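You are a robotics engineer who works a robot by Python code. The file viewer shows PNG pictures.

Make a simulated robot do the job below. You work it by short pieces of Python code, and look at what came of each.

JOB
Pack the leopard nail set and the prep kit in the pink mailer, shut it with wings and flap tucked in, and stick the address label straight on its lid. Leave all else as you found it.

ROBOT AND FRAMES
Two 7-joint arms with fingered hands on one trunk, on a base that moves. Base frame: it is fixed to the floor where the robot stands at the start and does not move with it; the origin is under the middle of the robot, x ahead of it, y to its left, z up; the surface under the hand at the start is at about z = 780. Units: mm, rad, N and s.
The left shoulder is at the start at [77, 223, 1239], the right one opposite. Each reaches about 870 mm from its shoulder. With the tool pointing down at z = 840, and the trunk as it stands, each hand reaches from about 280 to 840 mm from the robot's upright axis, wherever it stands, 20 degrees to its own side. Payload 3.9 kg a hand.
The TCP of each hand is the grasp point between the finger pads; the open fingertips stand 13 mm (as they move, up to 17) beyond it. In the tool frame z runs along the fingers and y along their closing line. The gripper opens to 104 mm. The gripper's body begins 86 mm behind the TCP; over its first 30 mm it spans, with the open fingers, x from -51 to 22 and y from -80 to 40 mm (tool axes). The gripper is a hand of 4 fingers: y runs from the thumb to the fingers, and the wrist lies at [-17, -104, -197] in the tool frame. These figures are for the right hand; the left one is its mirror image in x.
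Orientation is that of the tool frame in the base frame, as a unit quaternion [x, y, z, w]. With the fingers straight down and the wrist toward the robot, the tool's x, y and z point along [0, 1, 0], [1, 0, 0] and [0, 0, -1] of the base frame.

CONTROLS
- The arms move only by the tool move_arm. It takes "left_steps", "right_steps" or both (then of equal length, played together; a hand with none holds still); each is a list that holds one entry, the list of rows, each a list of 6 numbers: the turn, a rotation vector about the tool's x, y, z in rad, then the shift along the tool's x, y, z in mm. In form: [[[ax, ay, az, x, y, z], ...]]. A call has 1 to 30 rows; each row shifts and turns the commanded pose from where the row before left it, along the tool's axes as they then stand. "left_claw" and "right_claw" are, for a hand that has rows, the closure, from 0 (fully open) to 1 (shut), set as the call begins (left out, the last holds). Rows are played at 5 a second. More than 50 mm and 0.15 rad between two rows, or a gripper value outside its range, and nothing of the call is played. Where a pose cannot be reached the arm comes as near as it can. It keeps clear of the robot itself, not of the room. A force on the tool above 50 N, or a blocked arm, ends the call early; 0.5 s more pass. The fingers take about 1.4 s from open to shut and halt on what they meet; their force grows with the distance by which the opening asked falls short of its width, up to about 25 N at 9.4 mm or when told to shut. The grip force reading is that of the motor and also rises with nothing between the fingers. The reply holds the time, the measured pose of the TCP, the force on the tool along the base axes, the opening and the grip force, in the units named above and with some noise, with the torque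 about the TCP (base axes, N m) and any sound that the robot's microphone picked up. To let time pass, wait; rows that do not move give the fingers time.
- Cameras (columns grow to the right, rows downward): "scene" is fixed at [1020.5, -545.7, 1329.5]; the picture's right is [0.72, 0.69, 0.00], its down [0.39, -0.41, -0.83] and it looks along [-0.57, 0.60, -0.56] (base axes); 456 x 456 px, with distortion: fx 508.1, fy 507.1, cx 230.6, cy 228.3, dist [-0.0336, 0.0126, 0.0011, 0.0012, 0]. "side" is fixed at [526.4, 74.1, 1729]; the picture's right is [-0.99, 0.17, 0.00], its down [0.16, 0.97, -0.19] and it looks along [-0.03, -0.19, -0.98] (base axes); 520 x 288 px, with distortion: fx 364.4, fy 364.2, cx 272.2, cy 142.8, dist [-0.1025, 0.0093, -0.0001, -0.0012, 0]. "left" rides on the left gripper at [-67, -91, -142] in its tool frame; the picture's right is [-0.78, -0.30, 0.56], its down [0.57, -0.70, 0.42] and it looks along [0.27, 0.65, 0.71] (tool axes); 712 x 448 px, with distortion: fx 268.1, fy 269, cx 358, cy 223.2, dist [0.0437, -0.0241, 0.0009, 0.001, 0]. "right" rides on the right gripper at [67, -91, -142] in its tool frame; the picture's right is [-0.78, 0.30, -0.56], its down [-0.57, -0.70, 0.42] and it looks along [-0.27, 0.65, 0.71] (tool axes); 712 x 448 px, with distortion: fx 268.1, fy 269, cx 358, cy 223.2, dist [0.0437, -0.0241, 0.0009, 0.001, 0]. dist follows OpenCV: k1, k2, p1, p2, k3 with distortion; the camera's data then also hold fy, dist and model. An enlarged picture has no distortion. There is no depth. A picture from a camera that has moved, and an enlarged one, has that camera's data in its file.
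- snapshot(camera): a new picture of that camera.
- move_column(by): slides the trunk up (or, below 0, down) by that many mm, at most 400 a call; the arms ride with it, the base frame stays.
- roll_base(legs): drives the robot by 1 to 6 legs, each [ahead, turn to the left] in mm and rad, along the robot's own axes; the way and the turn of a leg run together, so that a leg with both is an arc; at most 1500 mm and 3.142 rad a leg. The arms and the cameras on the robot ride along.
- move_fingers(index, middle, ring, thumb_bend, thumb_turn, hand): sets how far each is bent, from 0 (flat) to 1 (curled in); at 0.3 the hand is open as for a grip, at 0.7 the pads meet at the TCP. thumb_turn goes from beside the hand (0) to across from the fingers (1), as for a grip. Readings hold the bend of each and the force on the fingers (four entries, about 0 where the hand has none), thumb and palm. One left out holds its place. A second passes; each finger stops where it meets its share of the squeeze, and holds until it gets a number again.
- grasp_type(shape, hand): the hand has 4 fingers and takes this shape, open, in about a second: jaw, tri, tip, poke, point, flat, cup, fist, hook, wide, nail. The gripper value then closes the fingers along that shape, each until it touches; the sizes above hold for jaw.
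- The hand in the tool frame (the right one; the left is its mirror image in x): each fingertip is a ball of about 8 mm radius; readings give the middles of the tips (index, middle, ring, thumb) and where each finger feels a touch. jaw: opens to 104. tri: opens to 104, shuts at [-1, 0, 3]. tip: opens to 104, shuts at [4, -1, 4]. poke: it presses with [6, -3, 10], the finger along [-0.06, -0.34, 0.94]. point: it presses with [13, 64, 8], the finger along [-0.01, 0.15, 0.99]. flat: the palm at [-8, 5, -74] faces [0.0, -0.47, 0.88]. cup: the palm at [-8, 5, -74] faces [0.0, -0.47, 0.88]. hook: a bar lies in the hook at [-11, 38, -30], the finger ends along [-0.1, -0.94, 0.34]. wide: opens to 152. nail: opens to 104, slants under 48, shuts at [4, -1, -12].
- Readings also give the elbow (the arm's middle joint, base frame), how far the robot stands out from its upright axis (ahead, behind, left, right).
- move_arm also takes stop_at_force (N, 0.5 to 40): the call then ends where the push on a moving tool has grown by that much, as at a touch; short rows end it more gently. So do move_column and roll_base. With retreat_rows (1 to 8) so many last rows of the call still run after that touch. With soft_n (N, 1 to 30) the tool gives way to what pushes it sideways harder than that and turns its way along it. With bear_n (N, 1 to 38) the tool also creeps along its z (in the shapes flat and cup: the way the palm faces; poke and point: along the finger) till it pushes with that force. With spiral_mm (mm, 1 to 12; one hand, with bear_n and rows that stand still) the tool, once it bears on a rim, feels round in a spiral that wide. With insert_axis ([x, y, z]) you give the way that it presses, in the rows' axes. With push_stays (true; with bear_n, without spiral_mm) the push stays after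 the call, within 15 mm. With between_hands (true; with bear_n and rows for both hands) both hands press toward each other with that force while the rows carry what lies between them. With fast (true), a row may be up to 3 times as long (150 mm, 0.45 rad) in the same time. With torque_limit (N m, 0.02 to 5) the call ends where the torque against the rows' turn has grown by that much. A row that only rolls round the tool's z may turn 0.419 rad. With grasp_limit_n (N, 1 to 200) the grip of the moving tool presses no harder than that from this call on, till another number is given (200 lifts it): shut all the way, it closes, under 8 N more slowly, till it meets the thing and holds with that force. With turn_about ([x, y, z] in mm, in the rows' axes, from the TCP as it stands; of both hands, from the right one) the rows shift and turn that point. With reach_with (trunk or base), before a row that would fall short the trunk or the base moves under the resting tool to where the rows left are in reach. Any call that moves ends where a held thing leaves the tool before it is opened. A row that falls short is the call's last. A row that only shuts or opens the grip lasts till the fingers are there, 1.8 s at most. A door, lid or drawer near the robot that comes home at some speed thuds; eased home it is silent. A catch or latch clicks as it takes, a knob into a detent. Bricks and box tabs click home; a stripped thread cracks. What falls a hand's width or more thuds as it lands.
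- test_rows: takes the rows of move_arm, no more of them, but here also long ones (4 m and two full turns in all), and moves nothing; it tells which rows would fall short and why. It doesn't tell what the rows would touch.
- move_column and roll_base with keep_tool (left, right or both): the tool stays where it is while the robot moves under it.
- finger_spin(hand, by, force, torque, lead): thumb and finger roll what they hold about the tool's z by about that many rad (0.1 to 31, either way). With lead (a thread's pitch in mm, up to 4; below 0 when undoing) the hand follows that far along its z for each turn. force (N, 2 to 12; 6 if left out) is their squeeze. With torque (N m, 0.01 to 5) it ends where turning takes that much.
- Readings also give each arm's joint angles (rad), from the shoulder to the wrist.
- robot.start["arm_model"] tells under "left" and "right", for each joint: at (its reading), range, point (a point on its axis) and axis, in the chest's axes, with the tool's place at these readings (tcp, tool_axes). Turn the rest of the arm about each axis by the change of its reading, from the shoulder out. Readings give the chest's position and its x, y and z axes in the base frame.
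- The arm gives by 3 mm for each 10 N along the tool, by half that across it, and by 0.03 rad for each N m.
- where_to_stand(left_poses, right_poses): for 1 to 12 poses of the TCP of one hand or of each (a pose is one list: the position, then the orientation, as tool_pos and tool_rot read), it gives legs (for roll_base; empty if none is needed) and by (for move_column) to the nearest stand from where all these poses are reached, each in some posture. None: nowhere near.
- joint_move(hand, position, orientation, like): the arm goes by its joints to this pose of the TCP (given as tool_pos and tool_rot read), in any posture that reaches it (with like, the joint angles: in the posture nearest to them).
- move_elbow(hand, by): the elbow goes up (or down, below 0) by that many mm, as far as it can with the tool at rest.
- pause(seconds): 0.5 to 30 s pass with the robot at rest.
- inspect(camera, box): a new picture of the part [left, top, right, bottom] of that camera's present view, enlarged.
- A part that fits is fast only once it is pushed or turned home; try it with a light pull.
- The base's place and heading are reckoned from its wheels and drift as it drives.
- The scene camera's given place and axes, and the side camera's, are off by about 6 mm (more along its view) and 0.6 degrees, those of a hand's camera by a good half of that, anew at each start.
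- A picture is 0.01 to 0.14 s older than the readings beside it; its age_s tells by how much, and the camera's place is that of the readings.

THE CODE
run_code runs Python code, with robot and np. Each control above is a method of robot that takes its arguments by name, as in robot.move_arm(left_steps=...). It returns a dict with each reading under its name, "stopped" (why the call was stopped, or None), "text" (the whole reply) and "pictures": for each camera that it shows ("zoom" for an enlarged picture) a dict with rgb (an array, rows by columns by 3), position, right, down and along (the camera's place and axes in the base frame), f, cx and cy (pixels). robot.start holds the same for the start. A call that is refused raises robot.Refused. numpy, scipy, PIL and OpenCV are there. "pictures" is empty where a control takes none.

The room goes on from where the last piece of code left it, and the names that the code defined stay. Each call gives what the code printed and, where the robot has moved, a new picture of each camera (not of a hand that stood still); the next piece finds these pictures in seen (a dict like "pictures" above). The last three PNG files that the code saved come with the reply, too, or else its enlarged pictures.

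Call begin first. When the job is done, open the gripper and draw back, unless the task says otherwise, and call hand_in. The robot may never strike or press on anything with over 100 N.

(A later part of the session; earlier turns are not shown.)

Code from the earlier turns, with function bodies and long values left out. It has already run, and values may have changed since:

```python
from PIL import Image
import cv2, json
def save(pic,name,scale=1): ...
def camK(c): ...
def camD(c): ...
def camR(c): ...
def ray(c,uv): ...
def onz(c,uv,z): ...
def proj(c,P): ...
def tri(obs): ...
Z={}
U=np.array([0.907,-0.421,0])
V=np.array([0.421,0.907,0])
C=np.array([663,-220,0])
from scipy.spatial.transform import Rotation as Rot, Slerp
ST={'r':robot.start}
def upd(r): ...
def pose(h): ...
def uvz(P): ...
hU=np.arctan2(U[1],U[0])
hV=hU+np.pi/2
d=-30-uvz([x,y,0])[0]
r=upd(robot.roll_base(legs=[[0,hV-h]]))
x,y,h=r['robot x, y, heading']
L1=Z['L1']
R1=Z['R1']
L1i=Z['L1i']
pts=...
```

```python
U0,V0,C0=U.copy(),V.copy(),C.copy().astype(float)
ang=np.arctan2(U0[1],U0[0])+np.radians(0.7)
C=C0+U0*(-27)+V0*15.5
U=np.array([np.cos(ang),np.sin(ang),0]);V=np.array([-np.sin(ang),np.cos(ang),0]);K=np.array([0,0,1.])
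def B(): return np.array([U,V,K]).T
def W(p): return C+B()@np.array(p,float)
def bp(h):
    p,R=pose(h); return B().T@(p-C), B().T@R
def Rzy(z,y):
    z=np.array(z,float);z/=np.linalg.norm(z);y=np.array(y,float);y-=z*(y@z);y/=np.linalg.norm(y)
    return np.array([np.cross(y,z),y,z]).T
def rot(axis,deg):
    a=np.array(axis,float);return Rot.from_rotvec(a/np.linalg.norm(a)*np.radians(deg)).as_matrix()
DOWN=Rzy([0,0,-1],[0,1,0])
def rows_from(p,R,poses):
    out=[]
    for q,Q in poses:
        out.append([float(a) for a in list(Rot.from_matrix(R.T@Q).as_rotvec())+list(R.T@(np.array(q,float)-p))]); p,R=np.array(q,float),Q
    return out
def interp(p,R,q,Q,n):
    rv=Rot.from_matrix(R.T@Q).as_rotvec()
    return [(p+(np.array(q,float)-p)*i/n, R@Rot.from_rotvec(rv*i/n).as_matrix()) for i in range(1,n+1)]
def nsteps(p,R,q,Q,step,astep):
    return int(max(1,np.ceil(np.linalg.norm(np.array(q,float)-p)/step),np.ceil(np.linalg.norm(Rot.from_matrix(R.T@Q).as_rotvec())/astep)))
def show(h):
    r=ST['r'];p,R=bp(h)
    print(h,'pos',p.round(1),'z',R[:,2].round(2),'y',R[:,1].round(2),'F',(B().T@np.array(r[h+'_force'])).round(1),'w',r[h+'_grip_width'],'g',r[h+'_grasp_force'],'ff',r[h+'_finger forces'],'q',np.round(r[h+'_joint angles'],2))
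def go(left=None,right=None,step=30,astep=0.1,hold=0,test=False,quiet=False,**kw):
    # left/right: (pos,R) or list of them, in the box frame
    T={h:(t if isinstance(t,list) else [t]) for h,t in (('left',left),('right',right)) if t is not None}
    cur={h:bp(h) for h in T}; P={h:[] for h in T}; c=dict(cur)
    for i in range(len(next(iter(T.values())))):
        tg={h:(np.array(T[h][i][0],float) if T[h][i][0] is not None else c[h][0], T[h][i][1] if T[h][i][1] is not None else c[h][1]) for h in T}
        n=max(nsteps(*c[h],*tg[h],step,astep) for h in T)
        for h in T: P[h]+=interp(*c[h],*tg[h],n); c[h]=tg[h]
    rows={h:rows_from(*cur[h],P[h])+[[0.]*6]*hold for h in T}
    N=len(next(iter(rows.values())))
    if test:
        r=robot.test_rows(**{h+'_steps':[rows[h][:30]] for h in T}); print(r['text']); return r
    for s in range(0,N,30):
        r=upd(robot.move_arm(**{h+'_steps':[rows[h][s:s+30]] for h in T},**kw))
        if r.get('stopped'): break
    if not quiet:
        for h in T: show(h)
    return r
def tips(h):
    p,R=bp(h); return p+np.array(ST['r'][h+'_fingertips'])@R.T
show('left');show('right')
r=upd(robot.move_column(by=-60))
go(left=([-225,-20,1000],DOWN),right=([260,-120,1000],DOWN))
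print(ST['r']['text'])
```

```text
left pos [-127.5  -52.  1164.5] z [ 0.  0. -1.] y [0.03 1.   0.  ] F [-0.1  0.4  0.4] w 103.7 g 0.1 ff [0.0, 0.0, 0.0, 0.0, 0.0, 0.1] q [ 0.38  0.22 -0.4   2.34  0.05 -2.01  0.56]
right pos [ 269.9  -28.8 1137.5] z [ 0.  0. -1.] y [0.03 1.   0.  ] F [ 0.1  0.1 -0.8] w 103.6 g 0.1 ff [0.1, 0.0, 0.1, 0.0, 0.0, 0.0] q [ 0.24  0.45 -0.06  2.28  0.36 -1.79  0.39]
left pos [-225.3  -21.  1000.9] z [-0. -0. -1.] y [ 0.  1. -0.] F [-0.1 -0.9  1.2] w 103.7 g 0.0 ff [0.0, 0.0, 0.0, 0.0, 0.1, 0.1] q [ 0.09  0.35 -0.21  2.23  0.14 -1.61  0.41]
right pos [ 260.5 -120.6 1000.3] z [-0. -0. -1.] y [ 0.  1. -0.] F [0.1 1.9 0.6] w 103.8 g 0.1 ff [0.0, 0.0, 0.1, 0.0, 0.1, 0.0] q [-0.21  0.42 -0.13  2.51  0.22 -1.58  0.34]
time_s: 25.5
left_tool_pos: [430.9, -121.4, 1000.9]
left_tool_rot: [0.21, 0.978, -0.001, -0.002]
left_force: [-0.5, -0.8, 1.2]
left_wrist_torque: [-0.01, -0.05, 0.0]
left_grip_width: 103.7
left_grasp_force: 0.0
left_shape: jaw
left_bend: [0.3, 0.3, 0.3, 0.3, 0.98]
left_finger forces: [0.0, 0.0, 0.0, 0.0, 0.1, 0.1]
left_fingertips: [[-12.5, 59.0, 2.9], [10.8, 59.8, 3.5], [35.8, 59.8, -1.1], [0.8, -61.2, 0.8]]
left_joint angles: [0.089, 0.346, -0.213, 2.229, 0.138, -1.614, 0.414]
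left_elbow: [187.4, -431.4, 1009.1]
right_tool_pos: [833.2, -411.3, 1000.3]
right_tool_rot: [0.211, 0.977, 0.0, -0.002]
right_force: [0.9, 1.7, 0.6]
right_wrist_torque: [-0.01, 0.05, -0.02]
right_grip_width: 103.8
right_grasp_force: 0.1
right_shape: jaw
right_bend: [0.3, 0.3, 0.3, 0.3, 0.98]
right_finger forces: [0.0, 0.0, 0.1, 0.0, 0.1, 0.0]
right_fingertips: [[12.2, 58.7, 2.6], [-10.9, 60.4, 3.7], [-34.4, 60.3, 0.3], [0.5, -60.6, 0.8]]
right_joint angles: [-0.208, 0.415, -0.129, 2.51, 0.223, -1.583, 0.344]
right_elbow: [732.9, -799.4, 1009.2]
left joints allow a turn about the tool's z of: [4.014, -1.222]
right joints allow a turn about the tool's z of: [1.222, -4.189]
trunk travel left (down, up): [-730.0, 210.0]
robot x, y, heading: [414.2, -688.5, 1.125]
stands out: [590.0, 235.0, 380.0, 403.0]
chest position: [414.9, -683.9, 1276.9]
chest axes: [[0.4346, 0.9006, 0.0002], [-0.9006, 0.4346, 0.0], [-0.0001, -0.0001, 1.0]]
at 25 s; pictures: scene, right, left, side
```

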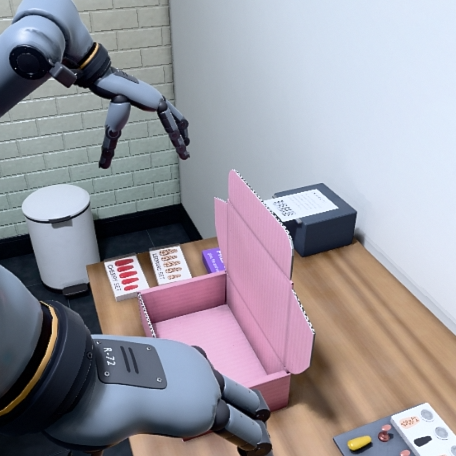

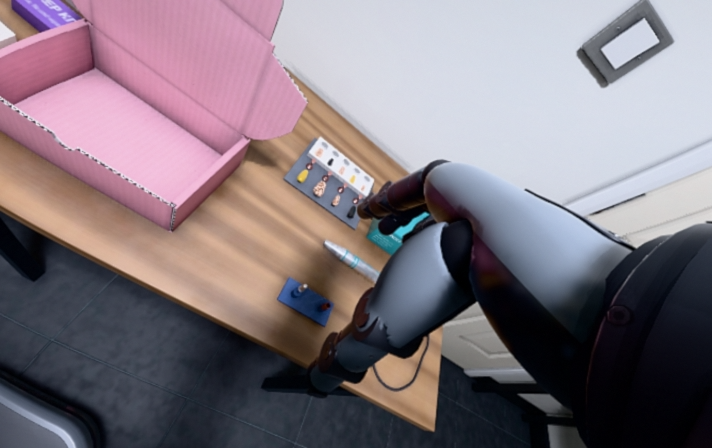

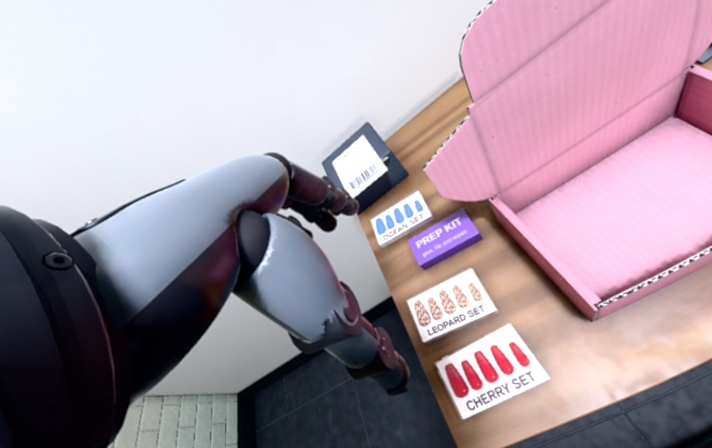

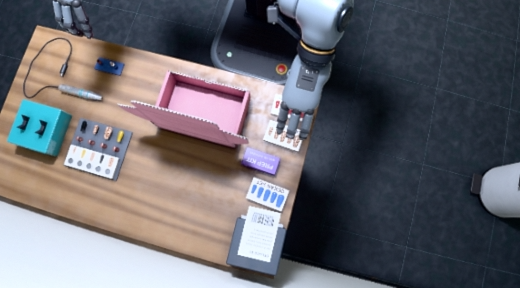

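```python
VW={'left':[],'right':[]}
def grab(h):
    r=upd(robot.pause(seconds=0.5))
    r=upd(robot.snapshot(camera=h)); c=r['pictures'][h]; VW[h].append((c,pose(h))); return c
c=grab('left')
p,R=pose('left'); print(R.T@(c['position']-p), R.T@camR(c).T)
for pos,R in [([-260,-20,930],DOWN),([-300,60,950],rot(K,-30)@DOWN),([-270,-40,960],rot(K,-60)@DOWN),([-200,-60,980],rot(K,-90)@DOWN),([-230,-60,980],rot(K,-45)@DOWN),([-200,-60,960],rot(K,25)@DOWN),([-240,-20,930],rot([1,0,0],20)@DOWN),([-260,-20,950],rot([0,1,0],20)@DOWN)]:
    go(left=(pos,R)); grab('left')
ims=[v[0]['rgb'] for v in VW['left']]
Image.fromarray(np.vstack([np.hstack([im[:,300:] for im in ims[i:i+3]]) for i in (0,3,6)])).save('views.png')
```

```text
[ -65.505  -90.001 -142.379] [[-0.777  0.571  0.267]
 [-0.293 -0.702  0.649]
 [ 0.558  0.426  0.712]]
left pos [-260.8  -20.6  930.6] z [ 0.01  0.   -1.  ] y [-0.  1.  0.] F [ 0.  -0.5 -0.8] w 103.7 g 0.1 ff [0.1, 0.1, 0.0, 0.0, 0.0, 0.0] q [-0.05  0.36 -0.17  2.12  0.16 -1.37  0.35]
left pos [-300.8   61.7  948.5] z [-0.  0. -1.] y [ 0.5   0.87 -0.  ] F [-0.1 -0.5 -0.4] w 103.7 g 0.0 ff [0.1, 0.0, 0.0, 0.0, 0.0, 0.0] q [ 0.25  0.57 -0.05  1.78  0.78 -1.32 -0.24]
left pos [-268.   -40.9  960.5] z [-0.01 -0.   -1.  ] y [ 0.87  0.5  -0.01] F [ 0.9 -0.8  0.1] w 103.7 g 0.0 ff [0.0, 0.0, 0.1, 0.1, 0.0, 0.0] q [ 0.06  0.66  0.02  2.06  1.13 -1.51 -0.62]
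left pos [-200.8  -60.   978.6] z [ 0. -0. -1.] y [ 1. -0.  0.] F [-0.3 -0.3  0.5] w 103.7 g 0.1 ff [0.0, 0.0, 0.1, 0.1, 0.1, 0.0] q [ 0.23  0.68 -0.12  2.02  1.36 -1.68 -0.89]
left pos [-230.8  -59.5  981.9] z [ 0.01  0.01 -1.  ] y [0.71 0.71 0.01] F [-0.5 -0.3 -0.3] w 103.7 g 0.1 ff [0.0, 0.0, 0.1, 0.0, 0.1, 0.0] q [-0.02  0.58 -0.04  2.26  0.88 -1.47 -0.27]
left pos [-198.9  -60.1  959.9] z [-0.  0. -1.] y [-0.43  0.9   0.  ] F [-0.5  0.8 -0.2] w 103.7 g 0.1 ff [0.1, 0.1, 0.1, 0.0, 0.0, 0.1] q [-0.03  0.23 -0.44  2.2  -0.32 -1.67  0.85]
left pos [-241.9  -21.6  928.8] z [ 0.01  0.34 -0.94] y [-0.    0.94  0.34] F [-0.1  0.3  0.2] w 103.7 g 0.1 ff [0.0, 0.0, 0.1, 0.0, 0.0, 0.1] q [-0.26  0.5  -0.33  2.17 -0.16 -0.87  0.66]
left pos [-259.2  -19.7  950.9] z [-0.35  0.01 -0.94] y [0.   1.   0.01] F [ 0.4 -0.7 -0.8] w 103.7 g 0.1 ff [0.1, 0.1, 0.0, 0.0, 0.0, 0.0] q [ 0.08  0.55 -0.44  2.11 -0.1  -1.52  0.5 ]
at 44 s; pictures: scene, left, side, views.png
```

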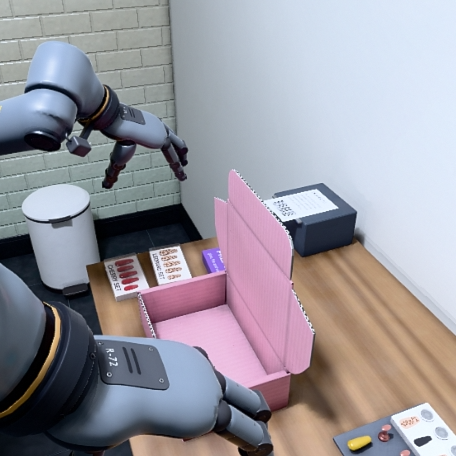

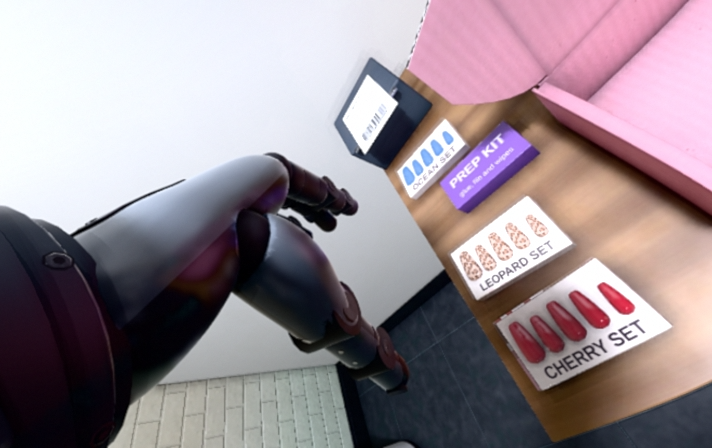

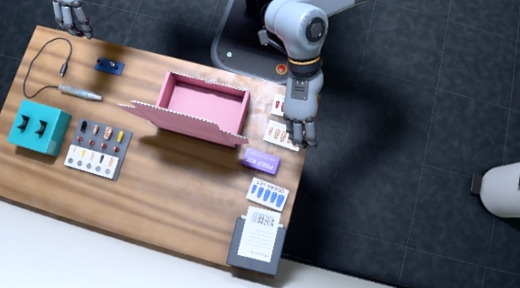

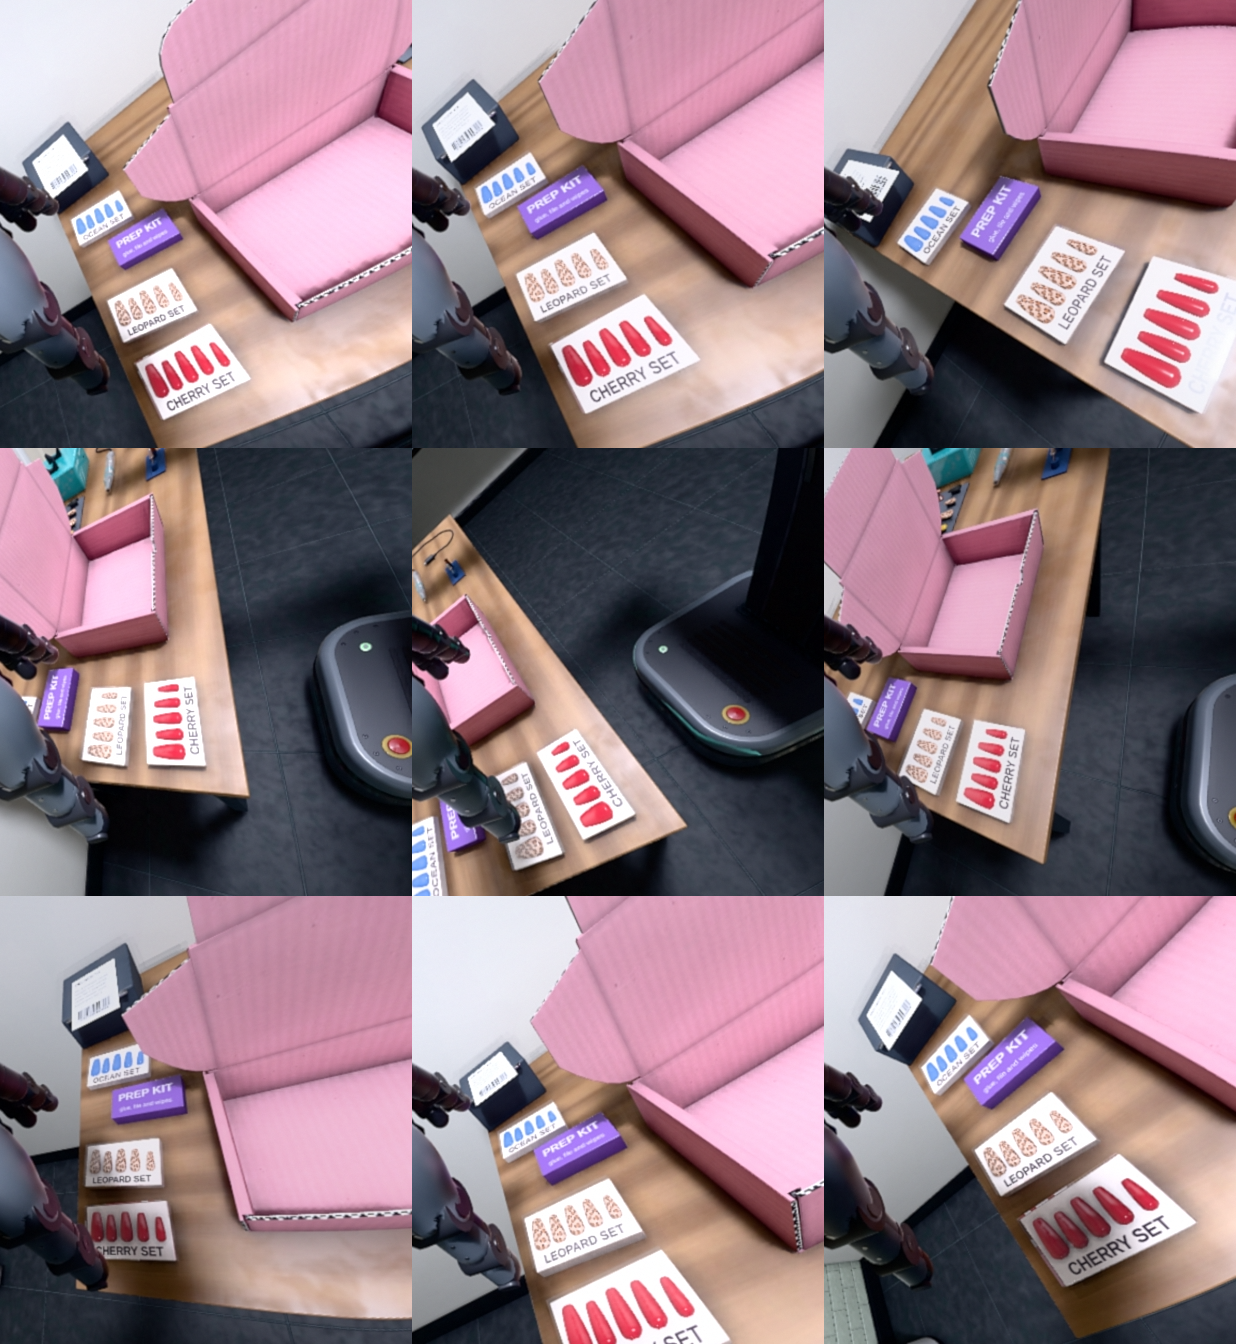

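```python
from scipy.optimize import least_squares
def ortho(c,u0,u1,v0,v1,z,s=3):
    us=np.arange(u0,u1,1/s);vs=np.arange(v1,v0,-1/s)
    uu,vv=np.meshgrid(us,vs);P=C+np.stack([uu.ravel(),vv.ravel(),np.full(uu.size,z)],1)@B().T
    Q=(P-np.array(c['position']))@camR(c).T
    x=Q[:,0]/Q[:,2];y=Q[:,1]/Q[:,2];d=camD(c);r2=x*x+y*y;f=1+d[0]*r2+d[1]*r2*r2
    xd=x*f+2*d[2]*x*y+d[3]*(r2+2*x*x);yd=y*f+d[2]*(r2+2*y*y)+2*d[3]*x*y
    Km=camK(c);mx=(Km[0,0]*xd+Km[0,2]);my=(Km[1,1]*yd+Km[1,2]);bad=(Q[:,2]<1)|(r2>3)
    mx[bad]=-10;my[bad]=-10
    mx=mx.reshape(uu.shape).astype(np.float32);my=my.reshape(uu.shape).astype(np.float32)
    return cv2.remap(c['rgb'],mx,my,cv2.INTER_CUBIC),mx,my
def tracks_from(views,region,z,s=2,tol=12):
    sift=cv2.SIFT_create(contrastThreshold=0.02);F=[]
    for c in views:
        im,mx,my=ortho(c,*region,z,s);g=cv2.cvtColor(im,cv2.COLOR_RGB2GRAY);kp,de=sift.detectAndCompute(g,None)
        xy=np.array([k.pt for k in kp],np.float32)
        px=np.stack([cv2.remap(m,xy[None,:,0],xy[None,:,1],cv2.INTER_LINEAR)[0] for m in (mx,my)],1)
        F.append((xy,de,px))
    out=[];bf=cv2.BFMatcher()
    for i in range(len(F)):
        for j in range(i+1,len(F)):
            for m in bf.knnMatch(F[i][1],F[j][1],k=2):
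                if m[0].distance<0.75*m[1].distance and np.linalg.norm(F[i][0][m[0].queryIdx]-F[j][0][m[0].trainIdx])<tol*s:
                    out.append((i,j,F[i][2][m[0].queryIdx],F[j][2][m[0].trainIdx]))
    return out
HE={'left':np.zeros(6),'right':np.zeros(6)}
def fixcam(c,x):
    d=dict(c);R=camR(c).T;d['position']=np.array(c['position'])+R@x[3:];R2=R@Rot.from_rotvec(x[:3]).as_matrix()
    d['right'],d['down'],d['along']=R2.T;return d
def calib(views,M):
    n=lambda c,uv: np.append(cv2.undistortPoints(np.array([[uv]],float),camK(c),camD(c))[0,0],1)
    I=np.array([m[0] for m in M]);J=np.array([m[1] for m in M]);a=np.array([n(views[m[0]],m[2]) for m in M]);b=np.array([n(views[m[1]],m[3]) for m in M])
    def res(x):
        cs=[fixcam(c,x) for c in views];O=np.array([c['position'] for c in cs]);Rs=np.array([camR(c).T for c in cs])
        da=np.einsum('nij,nj->ni',Rs[I],a);db=np.einsum('nij,nj->ni',Rs[J],b);nn=np.cross(da,db);nn/=np.linalg.norm(nn,axis=1)[:,None]
        return np.concatenate([np.sum((O[J]-O[I])*nn,1),x[:3]/0.006*0.5,x[3:]/3*0.5])
    s=least_squares(res,np.zeros(6),loss='soft_l1',f_scale=0.5,x_scale=[.01,.01,.01,3,3,3])
    print('n',len(M),'med before',np.median(abs(res(np.zeros(6)))),'after',np.median(abs(res(s.x))),s.x[:3]*57.3,s.x[3:]);return s.x
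views=[v[0] for v in VW['left']]
M=tracks_from(views,(-300,-120,-130,220),785)
HE['left']=calib(views,M)
def gridded(im,u0,v1,s,stepmm=20):
    im=im.copy();H,Wd=im.shape[:2]
    for u in range(int(np.ceil(u0/stepmm))*stepmm,int(u0+Wd/s),stepmm):
        x=int(round((u-u0)*s));cv2.line(im,(x,0),(x,8),(0,255,0),1);cv2.putText(im,str(u),(x-14,20),0,0.35,(0,255,0),1)
    for v in range(int(np.floor(v1/stepmm))*stepmm,int(v1-H/s),-stepmm):
        y=int(round((v1-v)*s));cv2.line(im,(0,y),(8,y),(0,255,0),1);cv2.putText(im,str(v),(10,y+4),0,0.35,(0,255,0),1)
    return im
Image.fromarray(np.hstack([gridded(ortho(fixcam(views[i],HE['left']),-300,-120,-70,170,786,3)[0],-300,170,3) for i in (1,2,3)])).save('o.png')
```

```text
n 4130 med before 0.7748819952802339 after 0.6113987658904352 [ 0.01  -0.508 -0.4  ] [ 3.887  2.065 -1.23 ]
at 44 s; pictures: o.png
```

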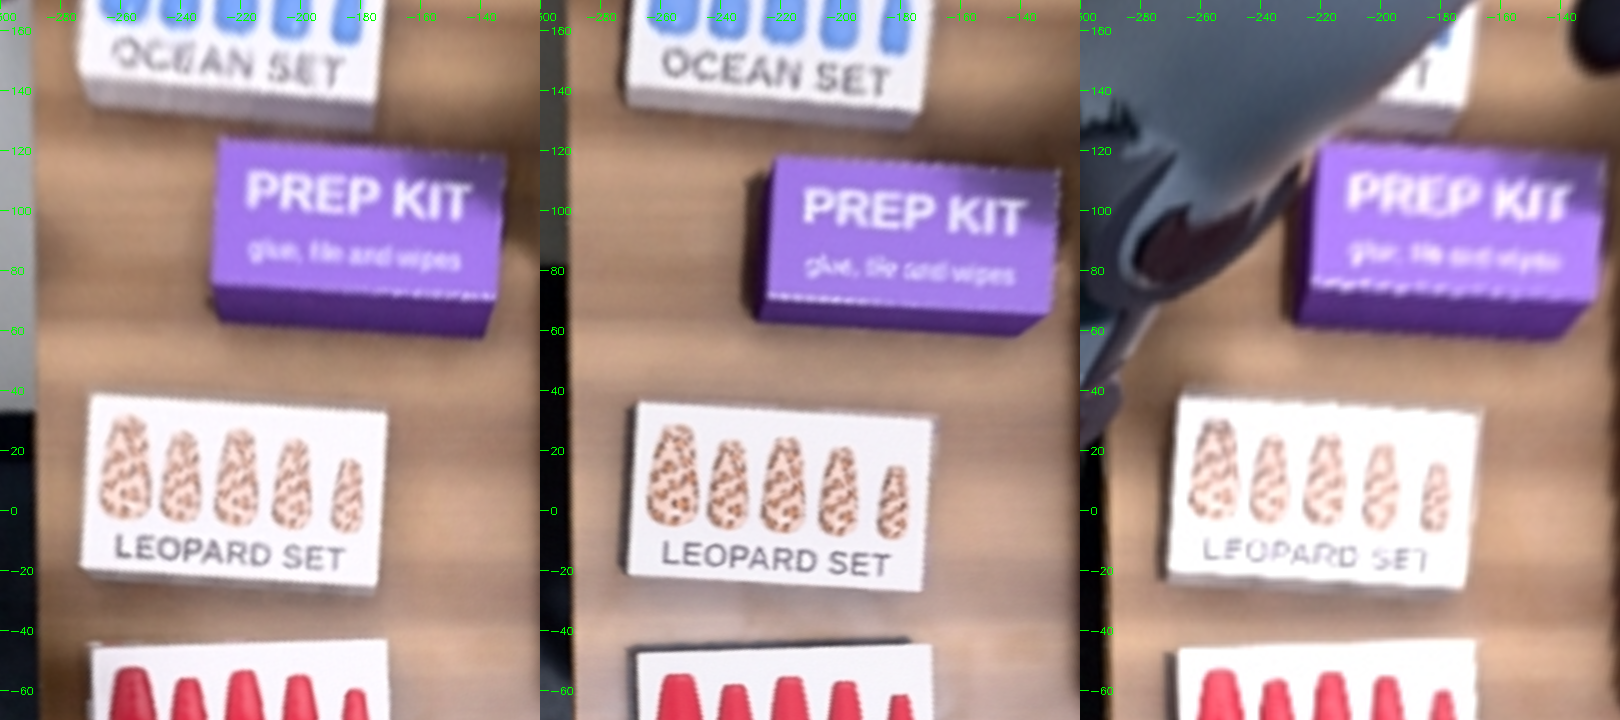

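```python
for c,(p,R) in VW['left']: print((B().T@(p-C)).round(1))
Rl=rot(K,-3.3)@DOWN
go(left=([-221,8,860],Rl),left_claw=0.33,hold=3)
print(ST['r']['left_fingertips']);print(tips('left'))
for i in range(3):
    upd(robot.pause(seconds=0.5));show('left')
upd(robot.move_arm(left_steps=[[[0]*6]*2]));show('left')
Image.fromarray(np.hstack([gridded(ortho(fixcam(views[i],HE['left']),-300,-120,-70,170,794,3)[0],-300,170,3) for i in (1,2,3)])).save('o.png')
```

```text
[-225.1  -21.  1001.2]
[-260.4  -20.8  930.7]
[-300.1   61.8  948.9]
[-268.6  -40.6  960.4]
[-201.1  -59.9  978.5]
[-230.9  -59.6  981.6]
[-199.1  -60.3  959.6]
[-241.7  -21.6  928.9]
[-259.2  -19.1  950.6]
left pos [-218.5    6.   858.1] z [ 0. -0. -1.] y [ 0.06  1.   -0.  ] F [ 0.1 -0.8  0.1] w 71.4 g 0.1 ff [0.0, 0.0, 0.0, 0.0, 0.0, 0.1] q [ 0.03  0.47 -0.39  1.9   0.15 -1.14  0.51]
[[-10.5, 42.8, 3.8], [11.0, 42.8, 4.2], [33.0, 43.2, 1.0], [-0.1, -42.8, 3.0]]
[[-205.449   48.116  854.222]
 [-226.91    49.412  853.812]
 [-248.847   51.143  857.   ]
 [-220.991  -36.699  855.183]]
left pos [-218.6    6.1  858.3] z [-0. -0. -1.] y [ 0.06  1.   -0.  ] F [-0.3 -0.6  1. ] w 71.4 g 0.1 ff [0.0, 0.1, 0.0, 0.1, 0.1, 0.0] q [ 0.03  0.47 -0.39  1.9   0.15 -1.14  0.51]
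left pos [-218.6    6.1  858.3] z [-0. -0. -1.] y [ 0.06  1.   -0.  ] F [-0.4  0.1 -0.1] w 71.4 g 0.1 ff [0.1, 0.2, 0.0, 0.0, 0.0, 0.0] q [ 0.03  0.47 -0.39  1.9   0.15 -1.14  0.51]
left pos [-218.6    6.1  858.3] z [-0. -0. -1.] y [ 0.06  1.   -0.  ] F [ 0.6 -0.5 -0.6] w 71.4 g 0.0 ff [0.0, 0.0, 0.0, 0.0, 0.0, 0.0] q [ 0.03  0.47 -0.39  1.9   0.15 -1.14  0.51]
left pos [-218.6    6.1  858.3] z [-0. -0. -1.] y [ 0.06  1.   -0.  ] F [-1.  -0.2 -0.2] w 71.4 g 0.0 ff [0.0, 0.0, 0.0, 0.0, 0.1, 0.1] q [ 0.03  0.47 -0.39  1.9   0.15 -1.14  0.51]
at 47 s; pictures: scene, left, side, o.png
```

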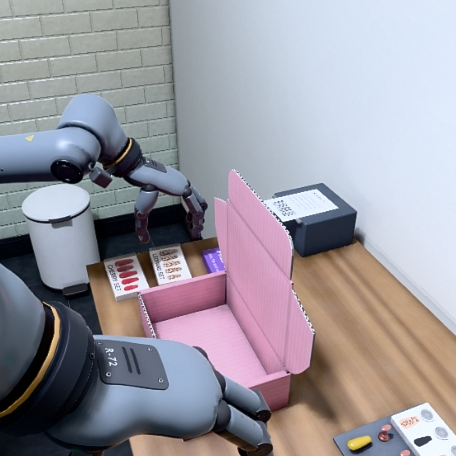

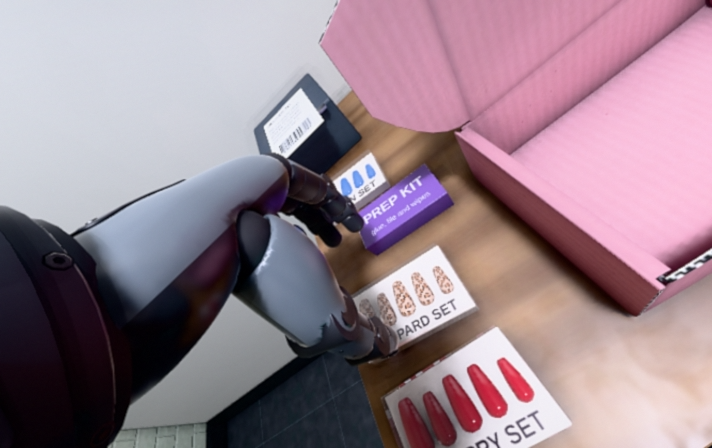

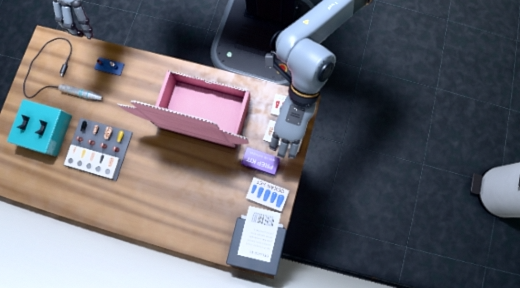

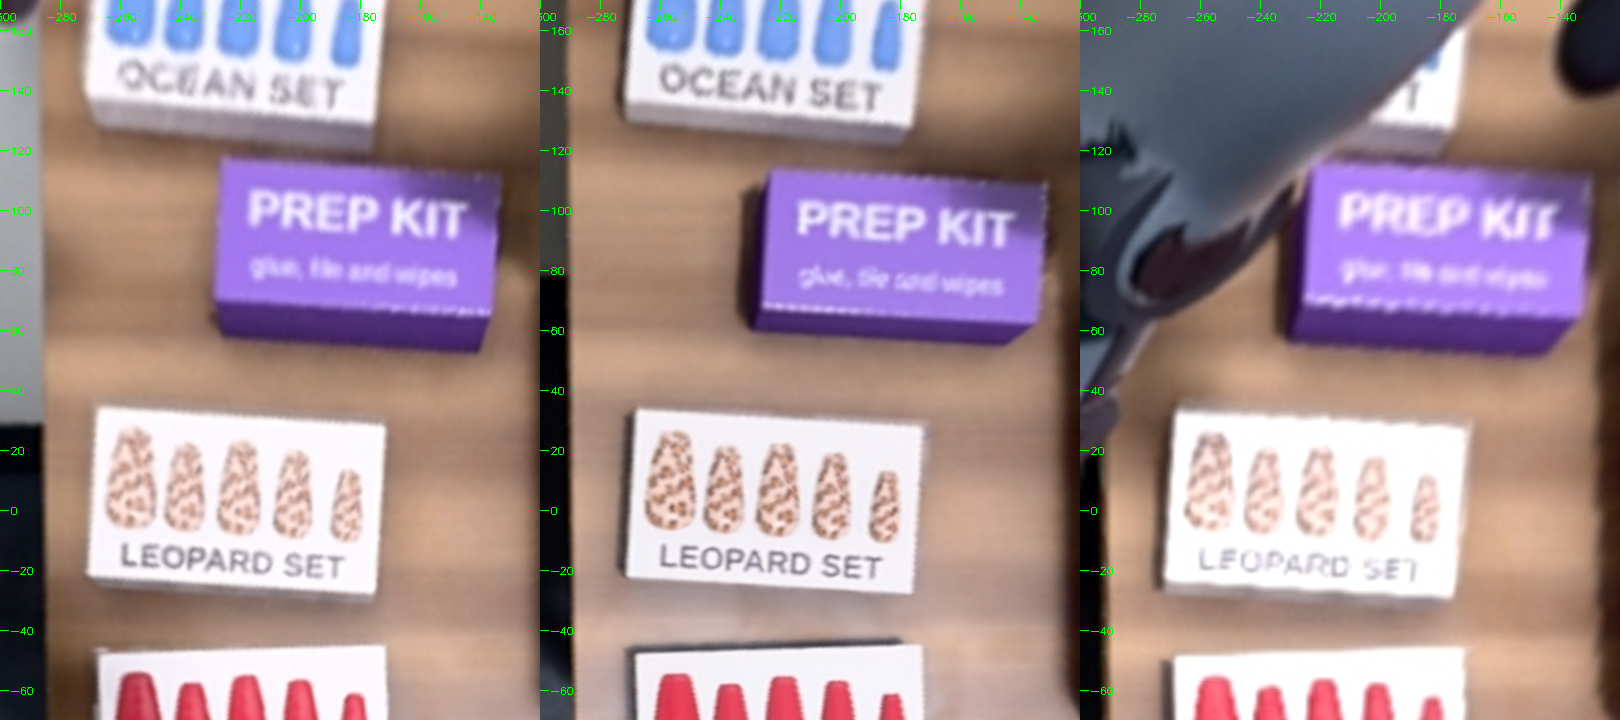

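```python
go(left=([-221,6.8,830],Rl),hold=1)
go(left=([-221,6.8,810],Rl),step=10,hold=1,stop_at_force=3)
print(tips('left'))
z=robot.inspect(camera='left',box=[280,150,560,400])['pictures']['zoom']
c=fixcam(z,HE['left']);im=z['rgb'].copy()
for t in tips('left'):
    x,y=proj(c,W(t))[0];cv2.circle(im,(int(x),int(y)),3,(0,255,0),-1)
    x,y=proj(c,W([t[0],t[1],790]))[0];cv2.circle(im,(int(x),int(y)),3,(255,255,0),-1)
save(im,'z.png')
save(robot.inspect(camera='scene',box=[95,180,235,320])['pictures']['zoom'],'z2.png')
```

```text
left pos [-222.     8.3  830.5] z [-0. -0. -1.] y [ 0.06  1.   -0.  ] F [0.5 0.1 0. ] w 71.4 g 0.3 ff [0.0, 0.0, 0.0, 0.0, 0.0, 0.0] q [ 0.02  0.45 -0.4   1.81  0.12 -1.06  0.51]
left pos [-220.9    6.3  811.4] z [-0. -0. -1.] y [ 0.05  1.   -0.  ] F [-0.6 -0.1  0.1] w 71.4 g 0.0 ff [0.0, 0.0, 0.1, 0.0, 0.0, 0.1] q [ 0.01  0.44 -0.42  1.77  0.09 -1.01  0.52]
[[-208.219   48.453  807.441]
 [-229.691   49.571  807.114]
 [-251.629   51.125  810.388]
 [-223.058  -36.487  808.523]]
at 49 s; pictures: scene, left, side, z.png, z2.png
```

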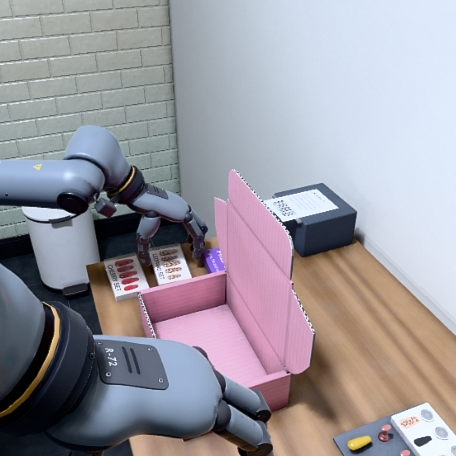

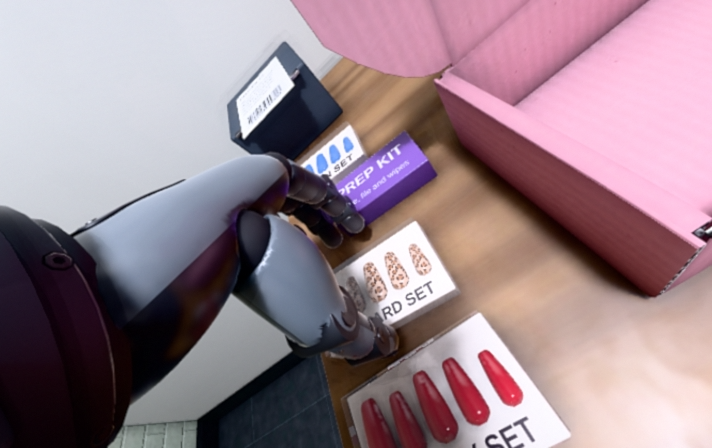

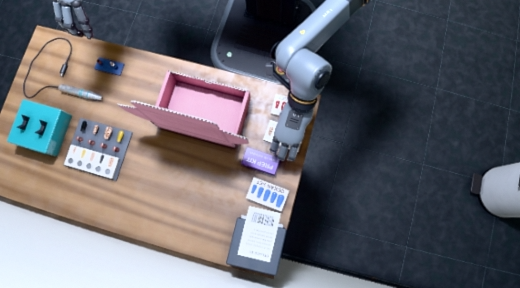

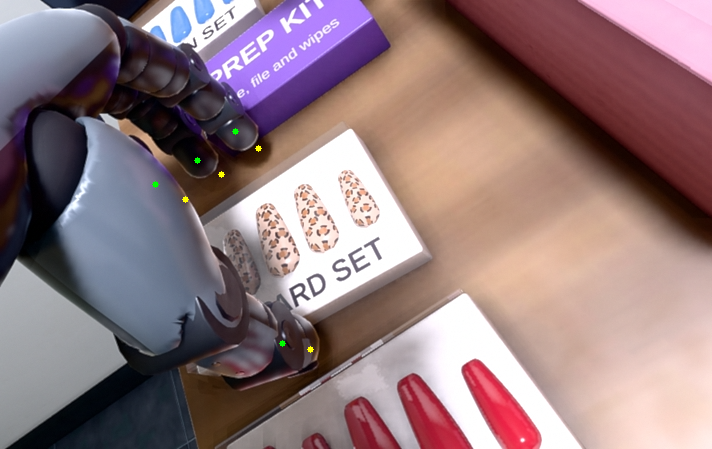

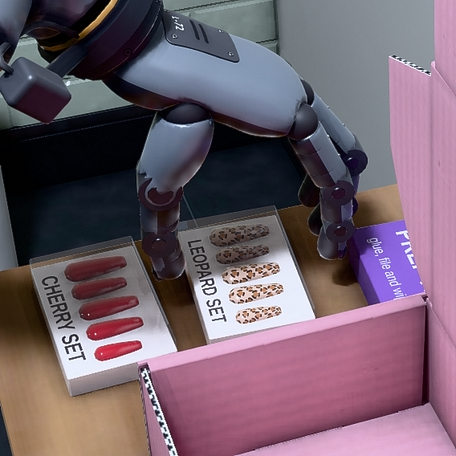

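```python
go(left=([-221,6.5,782],Rl),step=3,stop_at_force=3)
print(tips('left'))
```

```text
STOPPED: stopped in row 6 (left hand): the force on the tool changed by as much as was asked; the commanded pose now lies on the row's line, as far along as the tool got
left pos [-221.3    6.8  802.2] z [ 0.  0. -1.] y [0.05 1.   0.  ] F [ 0.2 -0.2  0.6] w 71.2 g 0.1 ff [0.0, 0.3, 0.0, 0.1, 0.1, 0.0] q [ 0.01  0.43 -0.42  1.74  0.09 -0.98  0.52]
[[-208.699   49.021  798.44 ]
 [-230.173   50.056  797.999]
 [-252.135   51.514  801.156]
 [-223.212  -35.979  799.18 ]]
at 51 s; pictures: scene, left, side
```

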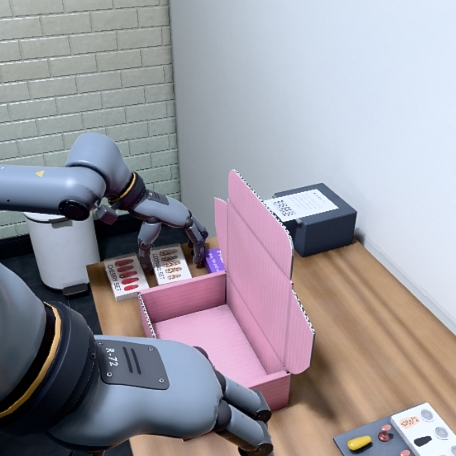

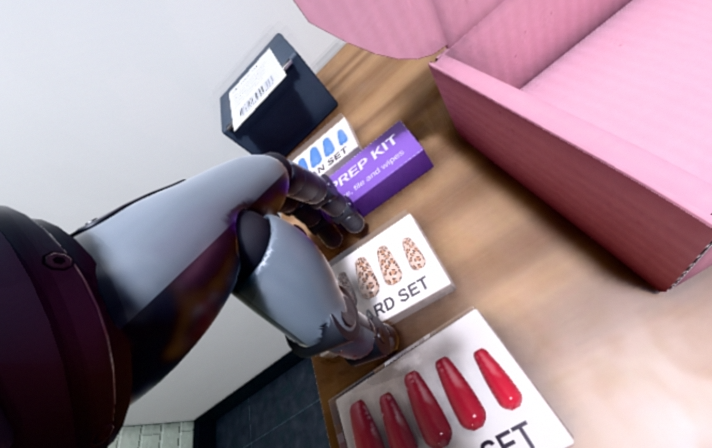

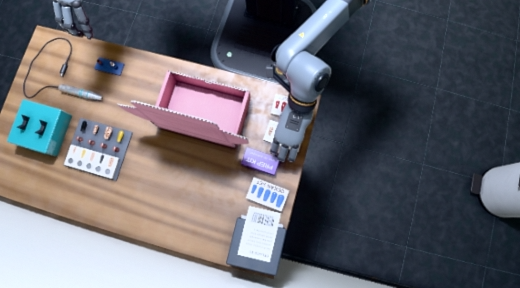

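```python
print(ST['r']['text'])
save(robot.inspect(camera='left',box=[290,160,470,280])['pictures']['zoom'],'z.png')
save(robot.inspect(camera='scene',box=[130,205,230,305])['pictures']['zoom'],'z2.png',1.5)
save(robot.inspect(camera='left',box=[300,280,480,400])['pictures']['zoom'],'z3.png')
```

```text
time_s: 50.9
left_tool_pos: [446.0, -97.7, 802.2]
left_tool_rot: [0.233, 0.972, 0.0, 0.001]
left_force: [0.1, -0.3, 0.6]
left_wrist_torque: [0.02, 0.0, 0.06]
left_grip_width: 71.2
left_grasp_force: 0.1
left_shape: jaw
left_bend: [0.43, 0.43, 0.43, 0.42, 0.99]
left_finger forces: [0.0, 0.3, 0.0, 0.1, 0.1, 0.0]
left_fingertips: [[-10.5, 42.8, 3.8], [11.0, 42.8, 4.2], [33.0, 43.2, 1.0], [-0.1, -42.8, 3.0]]
left_joint angles: [0.009, 0.426, -0.419, 1.737, 0.086, -0.981, 0.524]
left_elbow: [158.4, -451.6, 1010.5]
right_tool_pos: [833.3, -411.9, 1001.2]
right_tool_rot: [0.211, 0.977, -0.001, -0.002]
right_force: [0.4, 0.2, 0.0]
right_wrist_torque: [-0.01, -0.03, 0.01]
right_grip_width: 103.8
right_grasp_force: 0.1
right_shape: jaw
right_bend: [0.3, 0.3, 0.3, 0.3, 0.98]
right_finger forces: [0.0, 0.1, 0.0, 0.0, 0.0, 0.1]
right_fingertips: [[12.2, 58.7, 2.6], [-10.9, 60.4, 3.7], [-34.4, 60.3, 0.3], [0.5, -60.6, 0.8]]
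right_joint angles: [-0.209, 0.415, -0.129, 2.508, 0.223, -1.583, 0.344]
right_elbow: [734.4, -801.0, 1011.3]
left joints allow a turn about the tool's z of: [3.665, -1.571]
trunk travel left (down, up): [-730.0, 210.0]
robot x, y, heading: [414.2, -688.5, 1.125]
stands out: [614.0, 235.0, 406.0, 403.0]
chest position: [416.1, -682.2, 1277.2]
chest axes: [[0.4346, 0.9006, 0.0], [-0.9006, 0.4346, 0.0001], [0.0, 0.0, 1.0]]
stopped in row 6 (left hand): the force on the tool changed by as much as was asked; the commanded pose now lies on the row's line, as far along as the tool got
at 51 s; pictures: z.png, z2.png, z3.png
```

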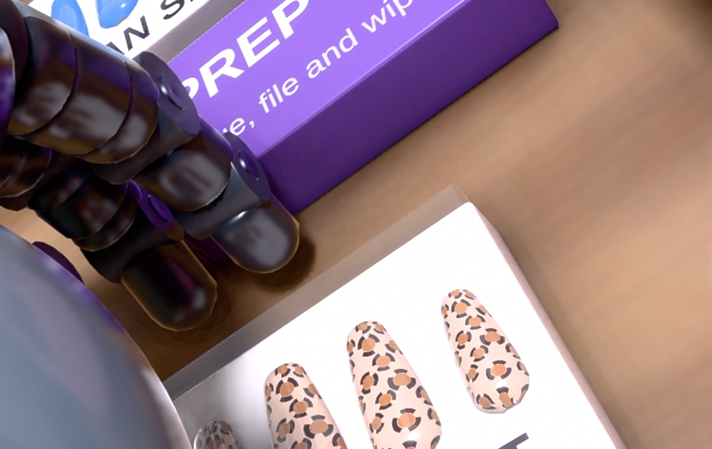

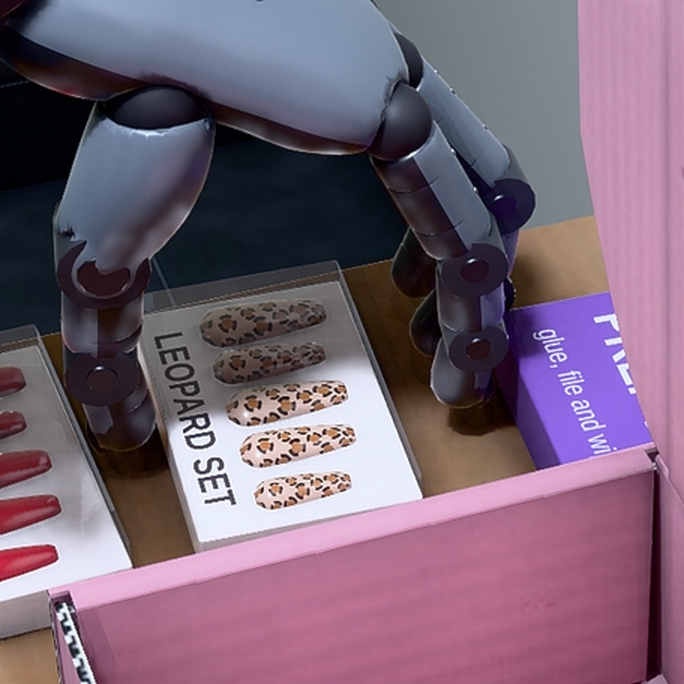

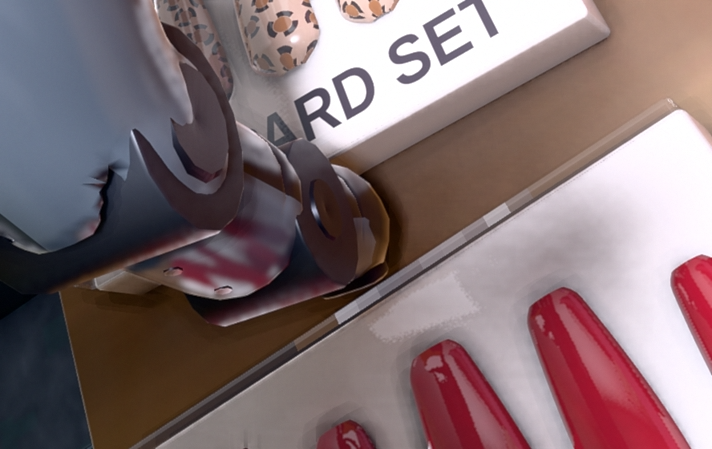

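```python
for i in range(14):
    r=upd(robot.move_arm(left_steps=[[[0,0,0,0,0,1],[0]*6,[0]*6,[0]*6]]))
    print(bp('left')[0].round(1),r['left_force'],r['left_finger forces'])
    if r['left_force'][2]>2.0: break
print([l for l in r['text'].split('\n') if 'touch' in l or 'mean' in l])
```

```text
[-222.7    6.1  800.2] [-0.6, -0.1, 1.8] [0.0, 1.7, 0.0, 0.0, 0.1, 0.0]
[-220.8    5.3  797.4] [-0.1, 0.0, -0.2] [0.0, 0.3, 0.1, 0.0, 0.0, 0.0]
[-219.9    7.   797.3] [0.5, -0.1, 0.7] [0.0, 0.1, 0.0, 0.1, 0.0, 0.1]
[-220.6    7.2  796. ] [0.4, -0.2, -0.6] [0.0, 0.0, 0.0, 0.0, 0.0, 0.1]
[-221.9    7.8  795. ] [-0.6, -0.2, -0.2] [0.0, 0.1, 0.0, 0.0, 0.0, 0.0]
[-220.5    4.8  794.6] [0.5, -0.5, 0.1] [0.1, 0.0, 0.0, 0.0, 0.1, 0.0]
[-222.     6.1  792.1] [0.5, -0.5, 0.2] [0.1, 0.0, 0.0, 0.1, 0.0, 0.0]
[-221.9    7.3  793.1] [0.9, -0.3, 2.6] [0.1, 2.2, 0.0, 0.1, 0.3, 0.0]
['left_mean force: [0.73, -0.22, 2.4]', 'left_touch: [-, [10.8, 41.5, 13.4], -, -]', 'right_mean force: [-0.22, 0.26, 0.15]']
at 58 s; pictures: scene, left, side
```

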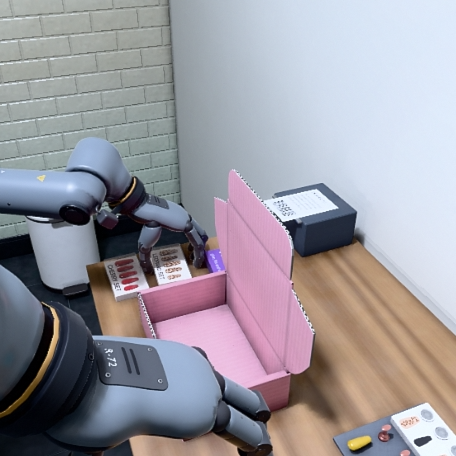

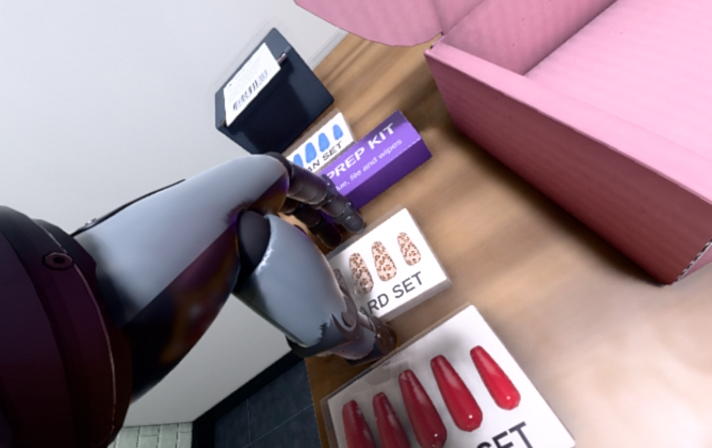

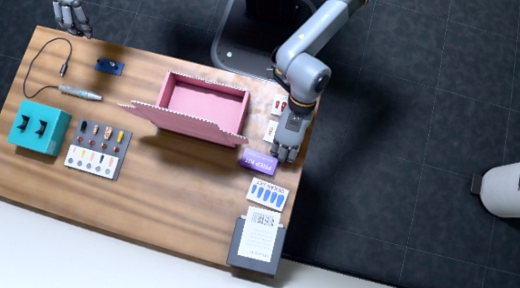

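```python
def touch(h): 
    print([l for l in ST['r']['text'].split('\n') if l.startswith(h+'_touch') or l.startswith(h+'_mean') or 'sound' in l.lower() or 'hear' in l.lower()])
upd(robot.move_arm(left_steps=[[[0,0,0,0,-1.5,-2.0],[0]*6]]))
upd(robot.move_arm(left_steps=[[[0]*6]*8],left_claw=0.7,grasp_limit_n=8));show('left');touch('left')
go(left=([-222,5,835],Rl),step=8,hold=2);touch('left')
```

```text
left pos [-222.3    4.4  794.2] z [ 0. -0. -1.] y [ 0.05  1.   -0.  ] F [ 0.4 -1.2 -0.1] w 50.6 g 7.8 ff [3.5, 3.2, 1.4, 0.0, 8.2, 0.1] q [ 0.    0.42 -0.42  1.72  0.08 -0.96  0.52]
['left_mean force: [-0.14, -0.09, -0.02]', 'left_touch: [[-9.6, 26.4, 4.2], [10.5, 25.4, 4.6], [32.7, 25.9, -0.9], [0.4, -29.5, 3.9]]']
left pos [-220.8    5.9  834.6] z [ 0. -0. -1.] y [ 0.06  1.   -0.  ] F [0.7 0.4 0. ] w 50.5 g 8.1 ff [4.1, 3.1, 0.7, 0.0, 7.9, 0.1] q [ 0.01  0.45 -0.4   1.84  0.12 -1.08  0.51]
['left_mean force: [-0.06, 0.01, -0.47]', 'left_touch: [[-10.4, 26.0, 3.3], [11.2, 26.0, 4.5], [32.5, 26.2, 0.0], [-1.2, -30.6, 2.9]]']
at 63 s; pictures: scene, left, side
```

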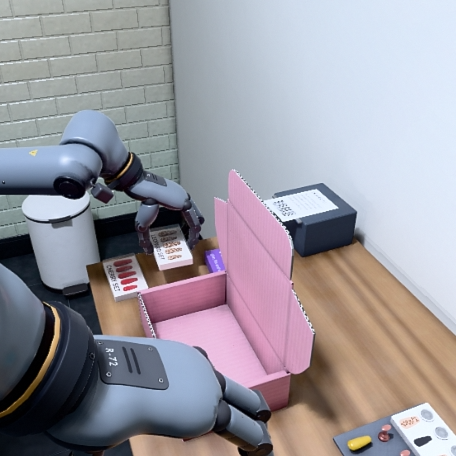

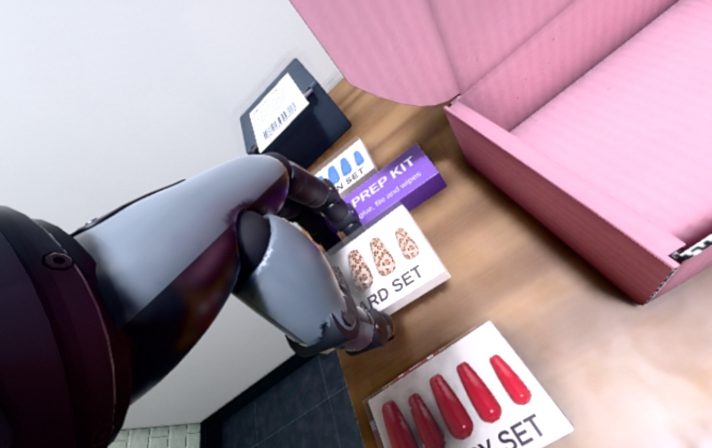

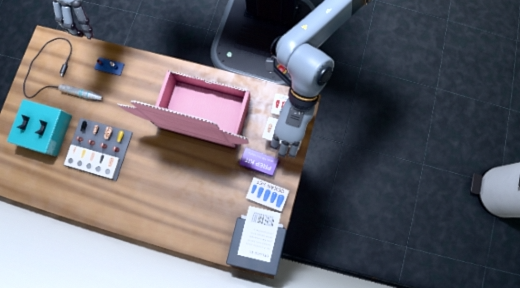

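```python
ims=[gridded(ortho(fixcam(views[i],HE['left']),-130,130,-90,90,842,3)[0],-130,90,3) for i in (0,3,5,6)]
save(np.vstack([np.hstack(ims[:2]),np.hstack(ims[2:])]),'o.png')
```

```text
at 63 s; pictures: o.png
```

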